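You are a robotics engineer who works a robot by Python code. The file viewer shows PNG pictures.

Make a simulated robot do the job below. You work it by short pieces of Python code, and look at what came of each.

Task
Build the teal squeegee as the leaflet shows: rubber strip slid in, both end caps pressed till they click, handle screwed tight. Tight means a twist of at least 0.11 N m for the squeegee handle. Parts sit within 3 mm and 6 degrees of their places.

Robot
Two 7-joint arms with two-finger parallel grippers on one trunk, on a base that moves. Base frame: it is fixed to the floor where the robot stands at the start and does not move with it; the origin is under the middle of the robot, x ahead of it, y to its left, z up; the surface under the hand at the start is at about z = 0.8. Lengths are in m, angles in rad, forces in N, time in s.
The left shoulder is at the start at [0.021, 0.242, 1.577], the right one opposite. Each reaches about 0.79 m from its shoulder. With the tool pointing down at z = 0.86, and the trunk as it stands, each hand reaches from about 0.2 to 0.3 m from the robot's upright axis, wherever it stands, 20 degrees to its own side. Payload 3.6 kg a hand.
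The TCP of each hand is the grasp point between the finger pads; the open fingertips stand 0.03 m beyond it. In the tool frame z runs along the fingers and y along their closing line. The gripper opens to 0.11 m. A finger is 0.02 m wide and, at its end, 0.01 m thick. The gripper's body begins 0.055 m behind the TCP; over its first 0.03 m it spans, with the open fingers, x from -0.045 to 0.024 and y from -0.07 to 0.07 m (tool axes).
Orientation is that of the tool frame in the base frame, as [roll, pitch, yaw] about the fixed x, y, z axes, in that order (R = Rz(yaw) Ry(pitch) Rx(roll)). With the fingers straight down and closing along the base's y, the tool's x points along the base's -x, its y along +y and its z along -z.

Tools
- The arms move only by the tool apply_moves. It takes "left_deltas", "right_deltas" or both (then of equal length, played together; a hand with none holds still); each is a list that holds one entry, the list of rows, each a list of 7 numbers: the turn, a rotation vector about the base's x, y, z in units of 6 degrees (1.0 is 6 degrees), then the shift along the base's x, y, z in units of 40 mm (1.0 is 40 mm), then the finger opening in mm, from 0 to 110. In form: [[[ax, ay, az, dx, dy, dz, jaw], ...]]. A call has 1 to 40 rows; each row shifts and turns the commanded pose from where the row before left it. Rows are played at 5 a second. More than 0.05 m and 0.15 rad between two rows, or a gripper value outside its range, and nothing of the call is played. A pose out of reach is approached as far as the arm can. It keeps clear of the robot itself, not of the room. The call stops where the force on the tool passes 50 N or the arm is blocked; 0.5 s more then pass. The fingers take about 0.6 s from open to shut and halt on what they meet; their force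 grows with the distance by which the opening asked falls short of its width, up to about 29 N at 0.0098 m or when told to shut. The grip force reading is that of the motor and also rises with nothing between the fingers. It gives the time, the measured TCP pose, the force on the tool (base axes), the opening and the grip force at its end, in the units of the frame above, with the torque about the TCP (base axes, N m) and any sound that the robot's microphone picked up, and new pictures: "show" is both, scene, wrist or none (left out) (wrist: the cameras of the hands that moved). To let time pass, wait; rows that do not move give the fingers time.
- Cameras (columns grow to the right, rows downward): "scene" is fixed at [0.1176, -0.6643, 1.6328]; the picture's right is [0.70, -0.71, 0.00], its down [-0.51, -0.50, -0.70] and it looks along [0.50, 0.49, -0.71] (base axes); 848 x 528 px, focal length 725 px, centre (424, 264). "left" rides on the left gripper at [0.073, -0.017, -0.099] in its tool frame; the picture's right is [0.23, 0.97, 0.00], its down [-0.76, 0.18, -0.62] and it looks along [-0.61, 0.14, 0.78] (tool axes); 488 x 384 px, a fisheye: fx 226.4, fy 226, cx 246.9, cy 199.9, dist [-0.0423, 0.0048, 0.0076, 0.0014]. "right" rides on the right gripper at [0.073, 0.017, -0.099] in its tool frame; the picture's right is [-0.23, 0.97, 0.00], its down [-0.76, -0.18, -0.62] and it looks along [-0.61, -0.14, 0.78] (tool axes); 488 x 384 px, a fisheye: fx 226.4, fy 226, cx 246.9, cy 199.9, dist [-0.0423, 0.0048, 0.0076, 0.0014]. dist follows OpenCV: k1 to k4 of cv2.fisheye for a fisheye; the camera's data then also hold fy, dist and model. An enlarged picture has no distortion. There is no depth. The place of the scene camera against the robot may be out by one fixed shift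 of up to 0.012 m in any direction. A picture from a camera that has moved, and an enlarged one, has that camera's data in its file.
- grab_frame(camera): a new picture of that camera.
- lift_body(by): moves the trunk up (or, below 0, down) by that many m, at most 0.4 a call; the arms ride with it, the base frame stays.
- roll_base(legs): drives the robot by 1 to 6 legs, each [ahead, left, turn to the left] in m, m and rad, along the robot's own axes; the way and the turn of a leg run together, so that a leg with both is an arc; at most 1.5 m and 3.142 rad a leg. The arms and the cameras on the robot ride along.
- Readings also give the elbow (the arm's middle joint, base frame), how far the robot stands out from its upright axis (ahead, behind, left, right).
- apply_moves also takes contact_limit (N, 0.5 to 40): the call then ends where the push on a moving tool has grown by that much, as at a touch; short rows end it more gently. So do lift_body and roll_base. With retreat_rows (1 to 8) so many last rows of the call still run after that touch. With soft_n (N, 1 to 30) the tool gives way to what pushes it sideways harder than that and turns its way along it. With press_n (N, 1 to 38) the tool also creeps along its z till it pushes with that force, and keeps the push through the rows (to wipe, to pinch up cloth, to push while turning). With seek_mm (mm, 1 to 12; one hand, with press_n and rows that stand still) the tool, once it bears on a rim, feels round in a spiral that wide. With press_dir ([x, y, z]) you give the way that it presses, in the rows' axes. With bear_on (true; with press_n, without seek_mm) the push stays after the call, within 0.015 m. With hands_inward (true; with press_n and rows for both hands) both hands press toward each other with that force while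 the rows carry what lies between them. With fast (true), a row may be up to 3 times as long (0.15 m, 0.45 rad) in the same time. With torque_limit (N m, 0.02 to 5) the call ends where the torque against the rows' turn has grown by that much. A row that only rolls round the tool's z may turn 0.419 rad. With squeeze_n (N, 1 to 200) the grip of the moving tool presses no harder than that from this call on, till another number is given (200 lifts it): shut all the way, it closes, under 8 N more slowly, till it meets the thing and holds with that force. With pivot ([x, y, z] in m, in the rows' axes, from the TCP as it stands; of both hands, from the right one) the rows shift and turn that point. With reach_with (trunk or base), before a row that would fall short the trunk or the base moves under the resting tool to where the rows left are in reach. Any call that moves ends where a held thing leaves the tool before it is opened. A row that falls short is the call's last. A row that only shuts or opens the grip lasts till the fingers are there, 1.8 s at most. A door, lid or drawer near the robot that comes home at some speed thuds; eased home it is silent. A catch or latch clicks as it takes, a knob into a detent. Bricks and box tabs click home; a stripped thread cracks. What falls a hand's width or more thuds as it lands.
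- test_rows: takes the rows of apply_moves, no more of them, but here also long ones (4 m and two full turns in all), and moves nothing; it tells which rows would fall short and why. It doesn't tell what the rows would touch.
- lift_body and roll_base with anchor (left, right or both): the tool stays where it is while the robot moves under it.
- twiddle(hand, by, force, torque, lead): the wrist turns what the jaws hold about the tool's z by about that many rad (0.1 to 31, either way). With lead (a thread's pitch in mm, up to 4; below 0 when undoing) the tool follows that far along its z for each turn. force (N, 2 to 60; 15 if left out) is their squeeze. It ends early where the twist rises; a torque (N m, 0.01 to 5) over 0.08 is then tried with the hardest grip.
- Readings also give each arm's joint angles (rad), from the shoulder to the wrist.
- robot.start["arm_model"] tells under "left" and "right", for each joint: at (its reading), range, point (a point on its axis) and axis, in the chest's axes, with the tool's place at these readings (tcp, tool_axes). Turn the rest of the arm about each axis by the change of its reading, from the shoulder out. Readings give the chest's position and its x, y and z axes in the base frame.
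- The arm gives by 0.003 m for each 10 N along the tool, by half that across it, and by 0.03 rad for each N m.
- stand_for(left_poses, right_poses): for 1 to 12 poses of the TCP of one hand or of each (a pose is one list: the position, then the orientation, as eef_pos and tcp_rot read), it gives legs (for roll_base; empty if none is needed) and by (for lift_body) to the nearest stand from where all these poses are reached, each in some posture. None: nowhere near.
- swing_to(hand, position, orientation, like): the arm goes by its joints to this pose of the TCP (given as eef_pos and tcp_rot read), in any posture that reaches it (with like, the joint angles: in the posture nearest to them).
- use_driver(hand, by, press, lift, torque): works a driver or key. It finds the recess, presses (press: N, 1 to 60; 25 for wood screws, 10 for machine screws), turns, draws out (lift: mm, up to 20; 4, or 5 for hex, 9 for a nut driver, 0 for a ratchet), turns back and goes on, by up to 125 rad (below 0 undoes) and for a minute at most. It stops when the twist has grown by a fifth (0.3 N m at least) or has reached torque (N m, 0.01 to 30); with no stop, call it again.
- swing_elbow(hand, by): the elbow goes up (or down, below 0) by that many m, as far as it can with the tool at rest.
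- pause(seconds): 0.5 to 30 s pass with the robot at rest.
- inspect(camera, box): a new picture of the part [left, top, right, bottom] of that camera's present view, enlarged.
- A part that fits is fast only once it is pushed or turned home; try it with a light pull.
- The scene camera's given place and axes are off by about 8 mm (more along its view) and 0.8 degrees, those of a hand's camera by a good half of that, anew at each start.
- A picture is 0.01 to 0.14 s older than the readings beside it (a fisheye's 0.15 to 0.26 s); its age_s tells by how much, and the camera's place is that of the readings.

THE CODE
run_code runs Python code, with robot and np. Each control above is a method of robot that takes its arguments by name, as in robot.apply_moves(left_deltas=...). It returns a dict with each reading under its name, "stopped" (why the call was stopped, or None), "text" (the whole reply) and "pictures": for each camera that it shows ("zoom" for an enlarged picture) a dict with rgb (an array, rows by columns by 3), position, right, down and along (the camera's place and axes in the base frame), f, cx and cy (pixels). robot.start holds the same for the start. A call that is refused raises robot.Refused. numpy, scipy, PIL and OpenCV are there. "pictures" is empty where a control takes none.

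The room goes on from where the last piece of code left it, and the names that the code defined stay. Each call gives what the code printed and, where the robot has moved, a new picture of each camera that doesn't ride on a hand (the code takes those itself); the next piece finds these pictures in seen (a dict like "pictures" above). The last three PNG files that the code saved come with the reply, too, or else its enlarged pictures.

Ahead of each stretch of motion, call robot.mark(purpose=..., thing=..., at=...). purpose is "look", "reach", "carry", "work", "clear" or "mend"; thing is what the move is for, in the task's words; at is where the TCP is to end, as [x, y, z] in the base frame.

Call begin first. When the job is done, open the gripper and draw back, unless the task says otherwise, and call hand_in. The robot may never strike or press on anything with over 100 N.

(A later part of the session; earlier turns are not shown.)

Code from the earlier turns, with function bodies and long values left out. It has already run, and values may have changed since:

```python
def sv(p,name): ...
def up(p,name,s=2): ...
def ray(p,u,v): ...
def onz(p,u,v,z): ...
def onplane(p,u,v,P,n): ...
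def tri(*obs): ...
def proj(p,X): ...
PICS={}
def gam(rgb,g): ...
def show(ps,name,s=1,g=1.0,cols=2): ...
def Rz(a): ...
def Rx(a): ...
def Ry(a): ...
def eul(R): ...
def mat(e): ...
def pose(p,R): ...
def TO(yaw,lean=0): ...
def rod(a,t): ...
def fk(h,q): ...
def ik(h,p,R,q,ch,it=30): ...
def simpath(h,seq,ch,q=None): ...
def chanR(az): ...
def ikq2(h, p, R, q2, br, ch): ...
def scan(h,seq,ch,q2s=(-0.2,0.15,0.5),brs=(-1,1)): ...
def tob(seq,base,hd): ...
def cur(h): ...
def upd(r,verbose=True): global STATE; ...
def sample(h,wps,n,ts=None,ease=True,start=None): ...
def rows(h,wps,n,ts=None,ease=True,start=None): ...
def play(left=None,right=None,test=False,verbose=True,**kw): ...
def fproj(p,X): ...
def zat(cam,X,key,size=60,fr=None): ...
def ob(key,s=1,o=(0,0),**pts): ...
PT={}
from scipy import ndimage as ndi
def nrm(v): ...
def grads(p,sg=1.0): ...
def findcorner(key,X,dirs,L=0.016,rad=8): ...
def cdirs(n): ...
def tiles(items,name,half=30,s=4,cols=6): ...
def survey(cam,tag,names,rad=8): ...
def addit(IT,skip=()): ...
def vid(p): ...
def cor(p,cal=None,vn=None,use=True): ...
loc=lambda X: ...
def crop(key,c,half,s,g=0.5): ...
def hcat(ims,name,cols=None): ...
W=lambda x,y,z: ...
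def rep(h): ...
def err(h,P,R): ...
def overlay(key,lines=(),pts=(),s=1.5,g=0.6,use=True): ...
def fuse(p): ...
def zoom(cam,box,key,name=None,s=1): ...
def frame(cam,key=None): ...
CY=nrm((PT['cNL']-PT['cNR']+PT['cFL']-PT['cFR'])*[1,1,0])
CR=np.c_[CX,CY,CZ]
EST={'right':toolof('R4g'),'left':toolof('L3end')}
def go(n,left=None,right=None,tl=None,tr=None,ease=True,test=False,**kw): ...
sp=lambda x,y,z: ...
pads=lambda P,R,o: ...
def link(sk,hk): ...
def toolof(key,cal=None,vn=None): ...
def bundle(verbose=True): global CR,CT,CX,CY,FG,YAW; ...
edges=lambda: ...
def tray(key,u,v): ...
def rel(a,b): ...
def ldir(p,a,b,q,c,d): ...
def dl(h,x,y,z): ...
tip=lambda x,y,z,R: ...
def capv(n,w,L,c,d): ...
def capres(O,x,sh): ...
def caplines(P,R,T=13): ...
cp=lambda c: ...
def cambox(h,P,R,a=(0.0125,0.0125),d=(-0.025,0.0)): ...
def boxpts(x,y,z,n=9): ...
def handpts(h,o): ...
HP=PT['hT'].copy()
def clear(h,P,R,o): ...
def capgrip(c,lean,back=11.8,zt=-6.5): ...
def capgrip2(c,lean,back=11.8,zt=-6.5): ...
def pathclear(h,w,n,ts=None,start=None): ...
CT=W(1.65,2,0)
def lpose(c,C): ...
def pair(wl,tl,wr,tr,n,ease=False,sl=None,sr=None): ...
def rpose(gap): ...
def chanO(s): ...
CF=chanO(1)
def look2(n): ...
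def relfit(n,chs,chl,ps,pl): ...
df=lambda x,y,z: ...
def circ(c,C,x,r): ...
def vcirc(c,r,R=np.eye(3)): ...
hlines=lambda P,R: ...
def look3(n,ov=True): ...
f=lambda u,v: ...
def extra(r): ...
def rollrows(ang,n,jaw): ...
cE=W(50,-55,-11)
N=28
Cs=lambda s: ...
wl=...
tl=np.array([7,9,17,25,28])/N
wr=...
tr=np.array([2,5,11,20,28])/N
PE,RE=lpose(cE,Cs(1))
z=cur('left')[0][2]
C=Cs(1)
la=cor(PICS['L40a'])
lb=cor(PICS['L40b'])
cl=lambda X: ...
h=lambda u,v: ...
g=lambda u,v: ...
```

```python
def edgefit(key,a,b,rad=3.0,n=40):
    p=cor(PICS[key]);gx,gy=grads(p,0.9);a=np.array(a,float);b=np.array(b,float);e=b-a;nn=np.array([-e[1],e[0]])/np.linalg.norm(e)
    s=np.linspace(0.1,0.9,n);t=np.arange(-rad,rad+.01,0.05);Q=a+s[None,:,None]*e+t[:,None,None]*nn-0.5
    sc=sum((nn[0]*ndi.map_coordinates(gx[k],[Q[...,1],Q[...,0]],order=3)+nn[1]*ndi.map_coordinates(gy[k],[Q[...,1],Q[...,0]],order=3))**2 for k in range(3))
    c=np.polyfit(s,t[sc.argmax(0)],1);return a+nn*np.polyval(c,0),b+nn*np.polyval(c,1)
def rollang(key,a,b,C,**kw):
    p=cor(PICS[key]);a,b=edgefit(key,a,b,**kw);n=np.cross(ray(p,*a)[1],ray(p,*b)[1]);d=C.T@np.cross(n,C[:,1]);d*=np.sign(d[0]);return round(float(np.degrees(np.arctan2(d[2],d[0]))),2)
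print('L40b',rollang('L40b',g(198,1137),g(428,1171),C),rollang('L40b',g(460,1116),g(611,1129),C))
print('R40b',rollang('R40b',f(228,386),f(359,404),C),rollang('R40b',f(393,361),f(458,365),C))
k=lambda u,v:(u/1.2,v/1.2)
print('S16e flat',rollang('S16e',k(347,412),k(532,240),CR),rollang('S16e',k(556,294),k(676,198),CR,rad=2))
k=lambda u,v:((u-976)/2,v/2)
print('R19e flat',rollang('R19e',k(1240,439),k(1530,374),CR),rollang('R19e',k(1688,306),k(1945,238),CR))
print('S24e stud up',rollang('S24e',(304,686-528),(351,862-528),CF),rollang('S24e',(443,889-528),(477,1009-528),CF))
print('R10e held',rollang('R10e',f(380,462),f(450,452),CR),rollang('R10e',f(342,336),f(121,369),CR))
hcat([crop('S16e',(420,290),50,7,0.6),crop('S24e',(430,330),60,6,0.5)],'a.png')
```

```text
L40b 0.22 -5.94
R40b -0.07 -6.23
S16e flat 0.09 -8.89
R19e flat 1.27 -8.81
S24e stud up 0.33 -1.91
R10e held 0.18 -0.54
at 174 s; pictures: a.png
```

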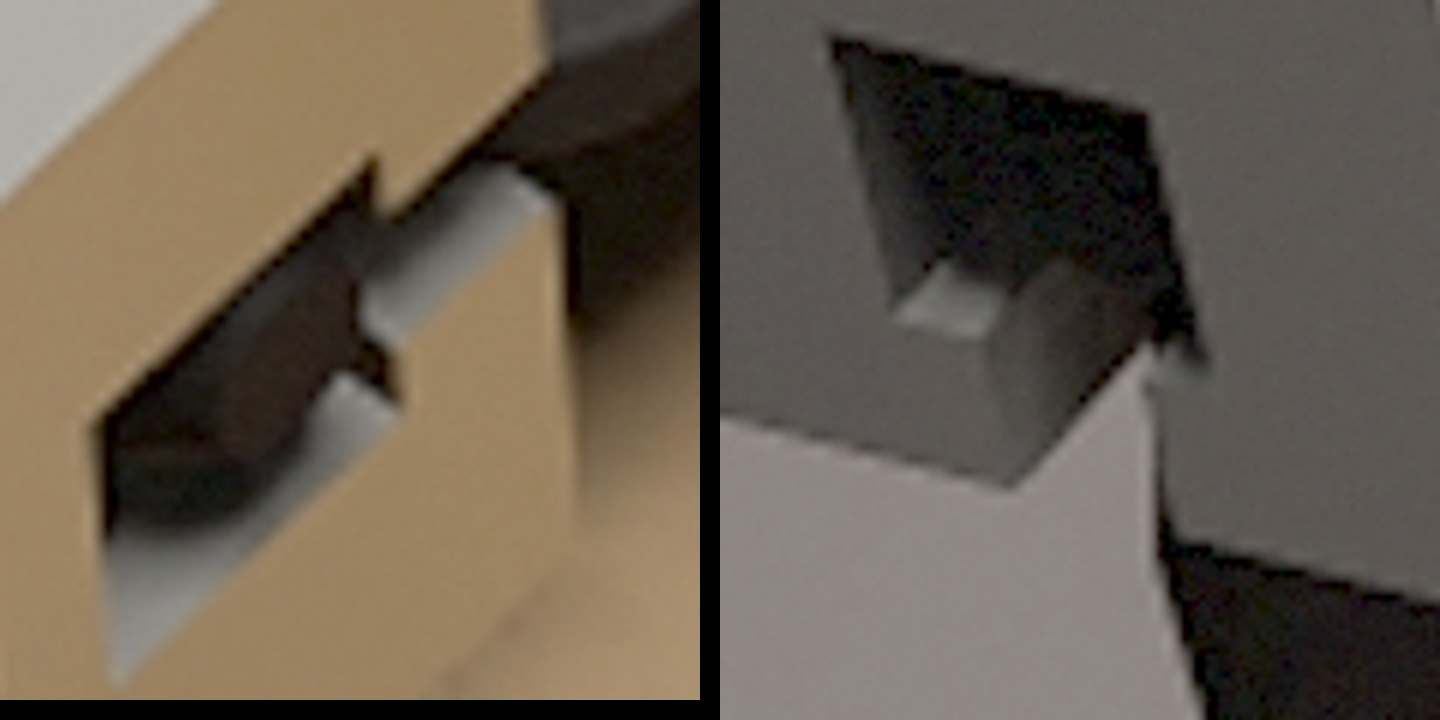

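```python
hcat([crop('Sb',(679,405),35,10,0.6),crop('S0bFR',tuple(int(x) for x in fproj(cor(PICS['S0bFR']),PT['bFR'])),70,5,0.6)],'a.png')
print(fproj(cor(PICS['S0bFR']),PT['bFR']))
p=cor(PICS['S6f']);b=onz(p,1042/1.5,139/1.5,CT[2]-0.022);print('rest foot',loc(b))
for q in[(1036,83),(1084,42),(1082,32),(1090,99),(1195,14)]:print(loc(onplane(p,q[0]/1.5,q[1]/1.5,b,CY))+[0,0,22])
print('strip on rests, top/bottom of end edge',rollang('Sf1',(558,450),(629,380),CR,rad=2),rollang('Sf1',(600,420),(630,389),CR,rad=2))
```

```text
[423.5163 258.3358]
rest foot [119.1  35.2 -22. ]
[119.1  35.2  11. ]
[128.8  35.2  11.4]
[128.6  35.2  13.5]
[128.9  35.2   0.1]
[150.5  35.2   0. ]
strip on rests, top/bottom of end edge 0.2 -0.54
at 174 s; pictures: a.png
```

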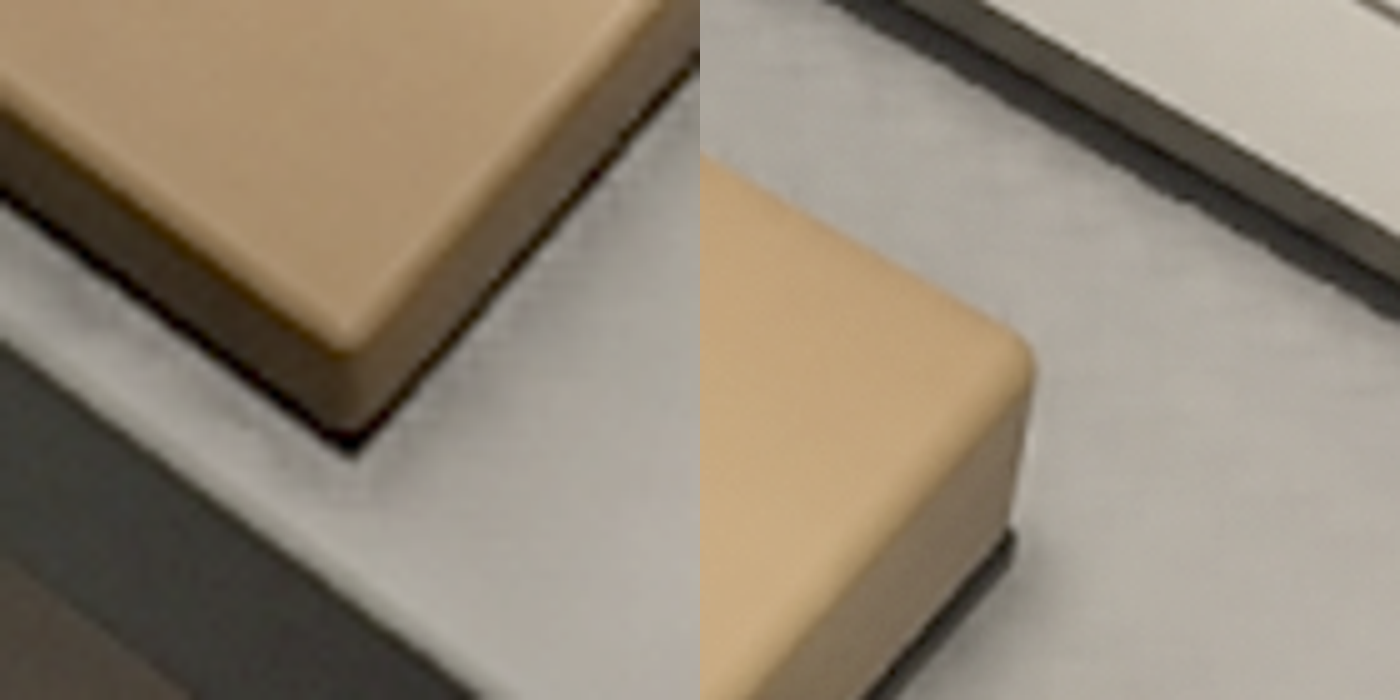

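```python
def sag(tag,c,C,cams=('left','right'),ys=(-1,)):
    out={}
    for cam in cams:
        fr=frame(cam);res=[]
        for sy in ys:
          for size,dx in((36,0.010),(42,0.013),(48,0.008),(54,0.015)):
            k=tag+cam;zat(cam,c+C@[dx,0.11*sy,0],k,size,fr);p=cor(PICS[k]);ref=cor(PICS[REF[cam][0]])
            m=lambda q:fproj(p,p['position']+ray(ref,*q)[1])
            q=REF[cam][1:];res.append((rollang(k,m(q[0]),m(q[1]),C),rollang(k,m(q[2]),m(q[3]),C)))
        out[cam]=res
    return out
REF={'left':('L40b',g(198,1137),g(428,1171),g(460,1116),g(611,1129)),'right':('R40b',f(228,386),f(359,404),f(393,361),f(458,365))}
print(sag('t',cE,C))
PG=np.r_[HP[:2],CT[2]-0.022];zat('left',PG,'L40p',30,PICS['L40']);zat('right',PG,'R40p',30,PICS['R40'])
L=[vcirc(PG,4),vcirc(PG+[0,0,0.010],4)]
hcat([overlay('L40p',L),overlay('R40p',L)],'a.png')
```

```text
{'left': [(0.21, -5.86), (0.21, -5.91), (0.16, -5.85), (0.18, -5.78)], 'right': [(-0.04, -5.74), (-0.03, -6.57), (-0.02, -6.19), (0.12, -5.7)]}
at 174 s; pictures: a.png
```

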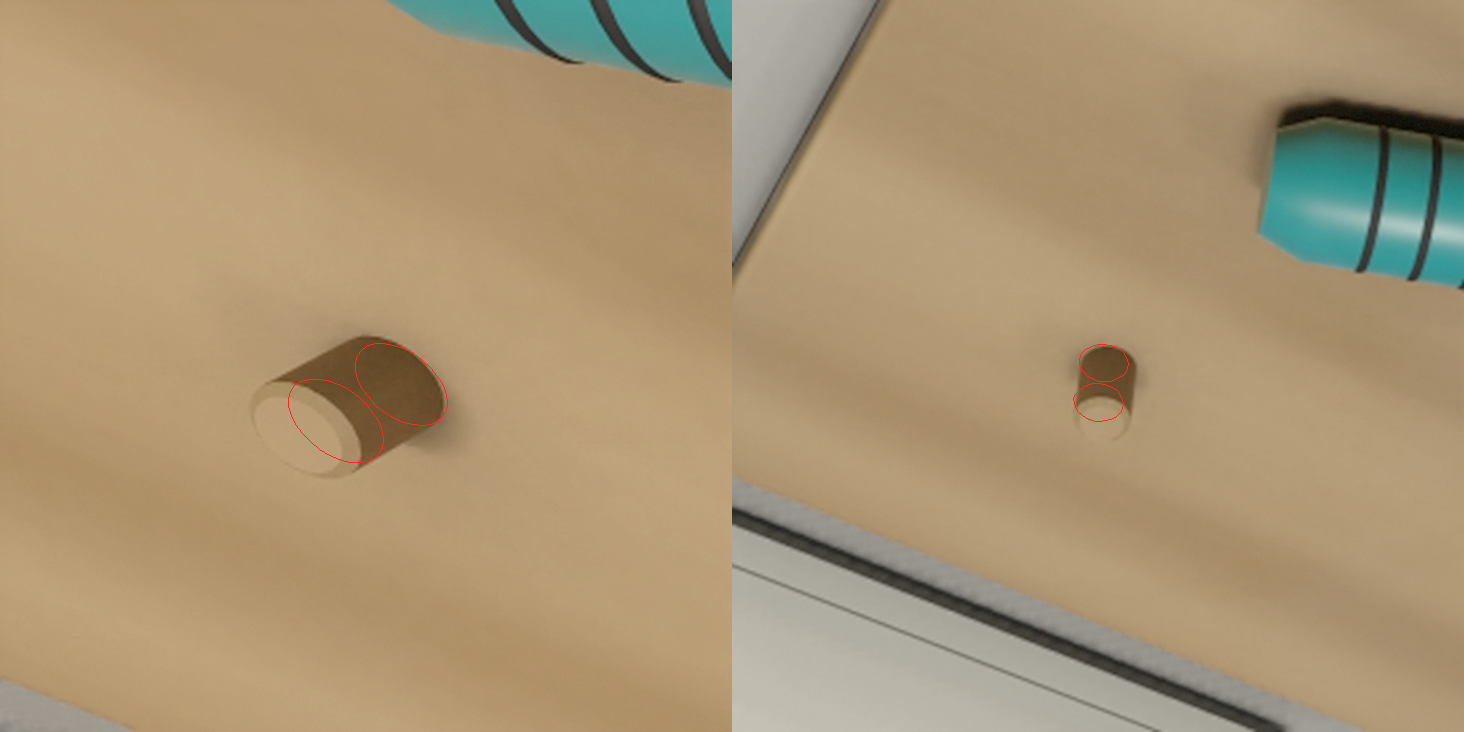

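Request:
hand_in()

```text
Handed in.
```

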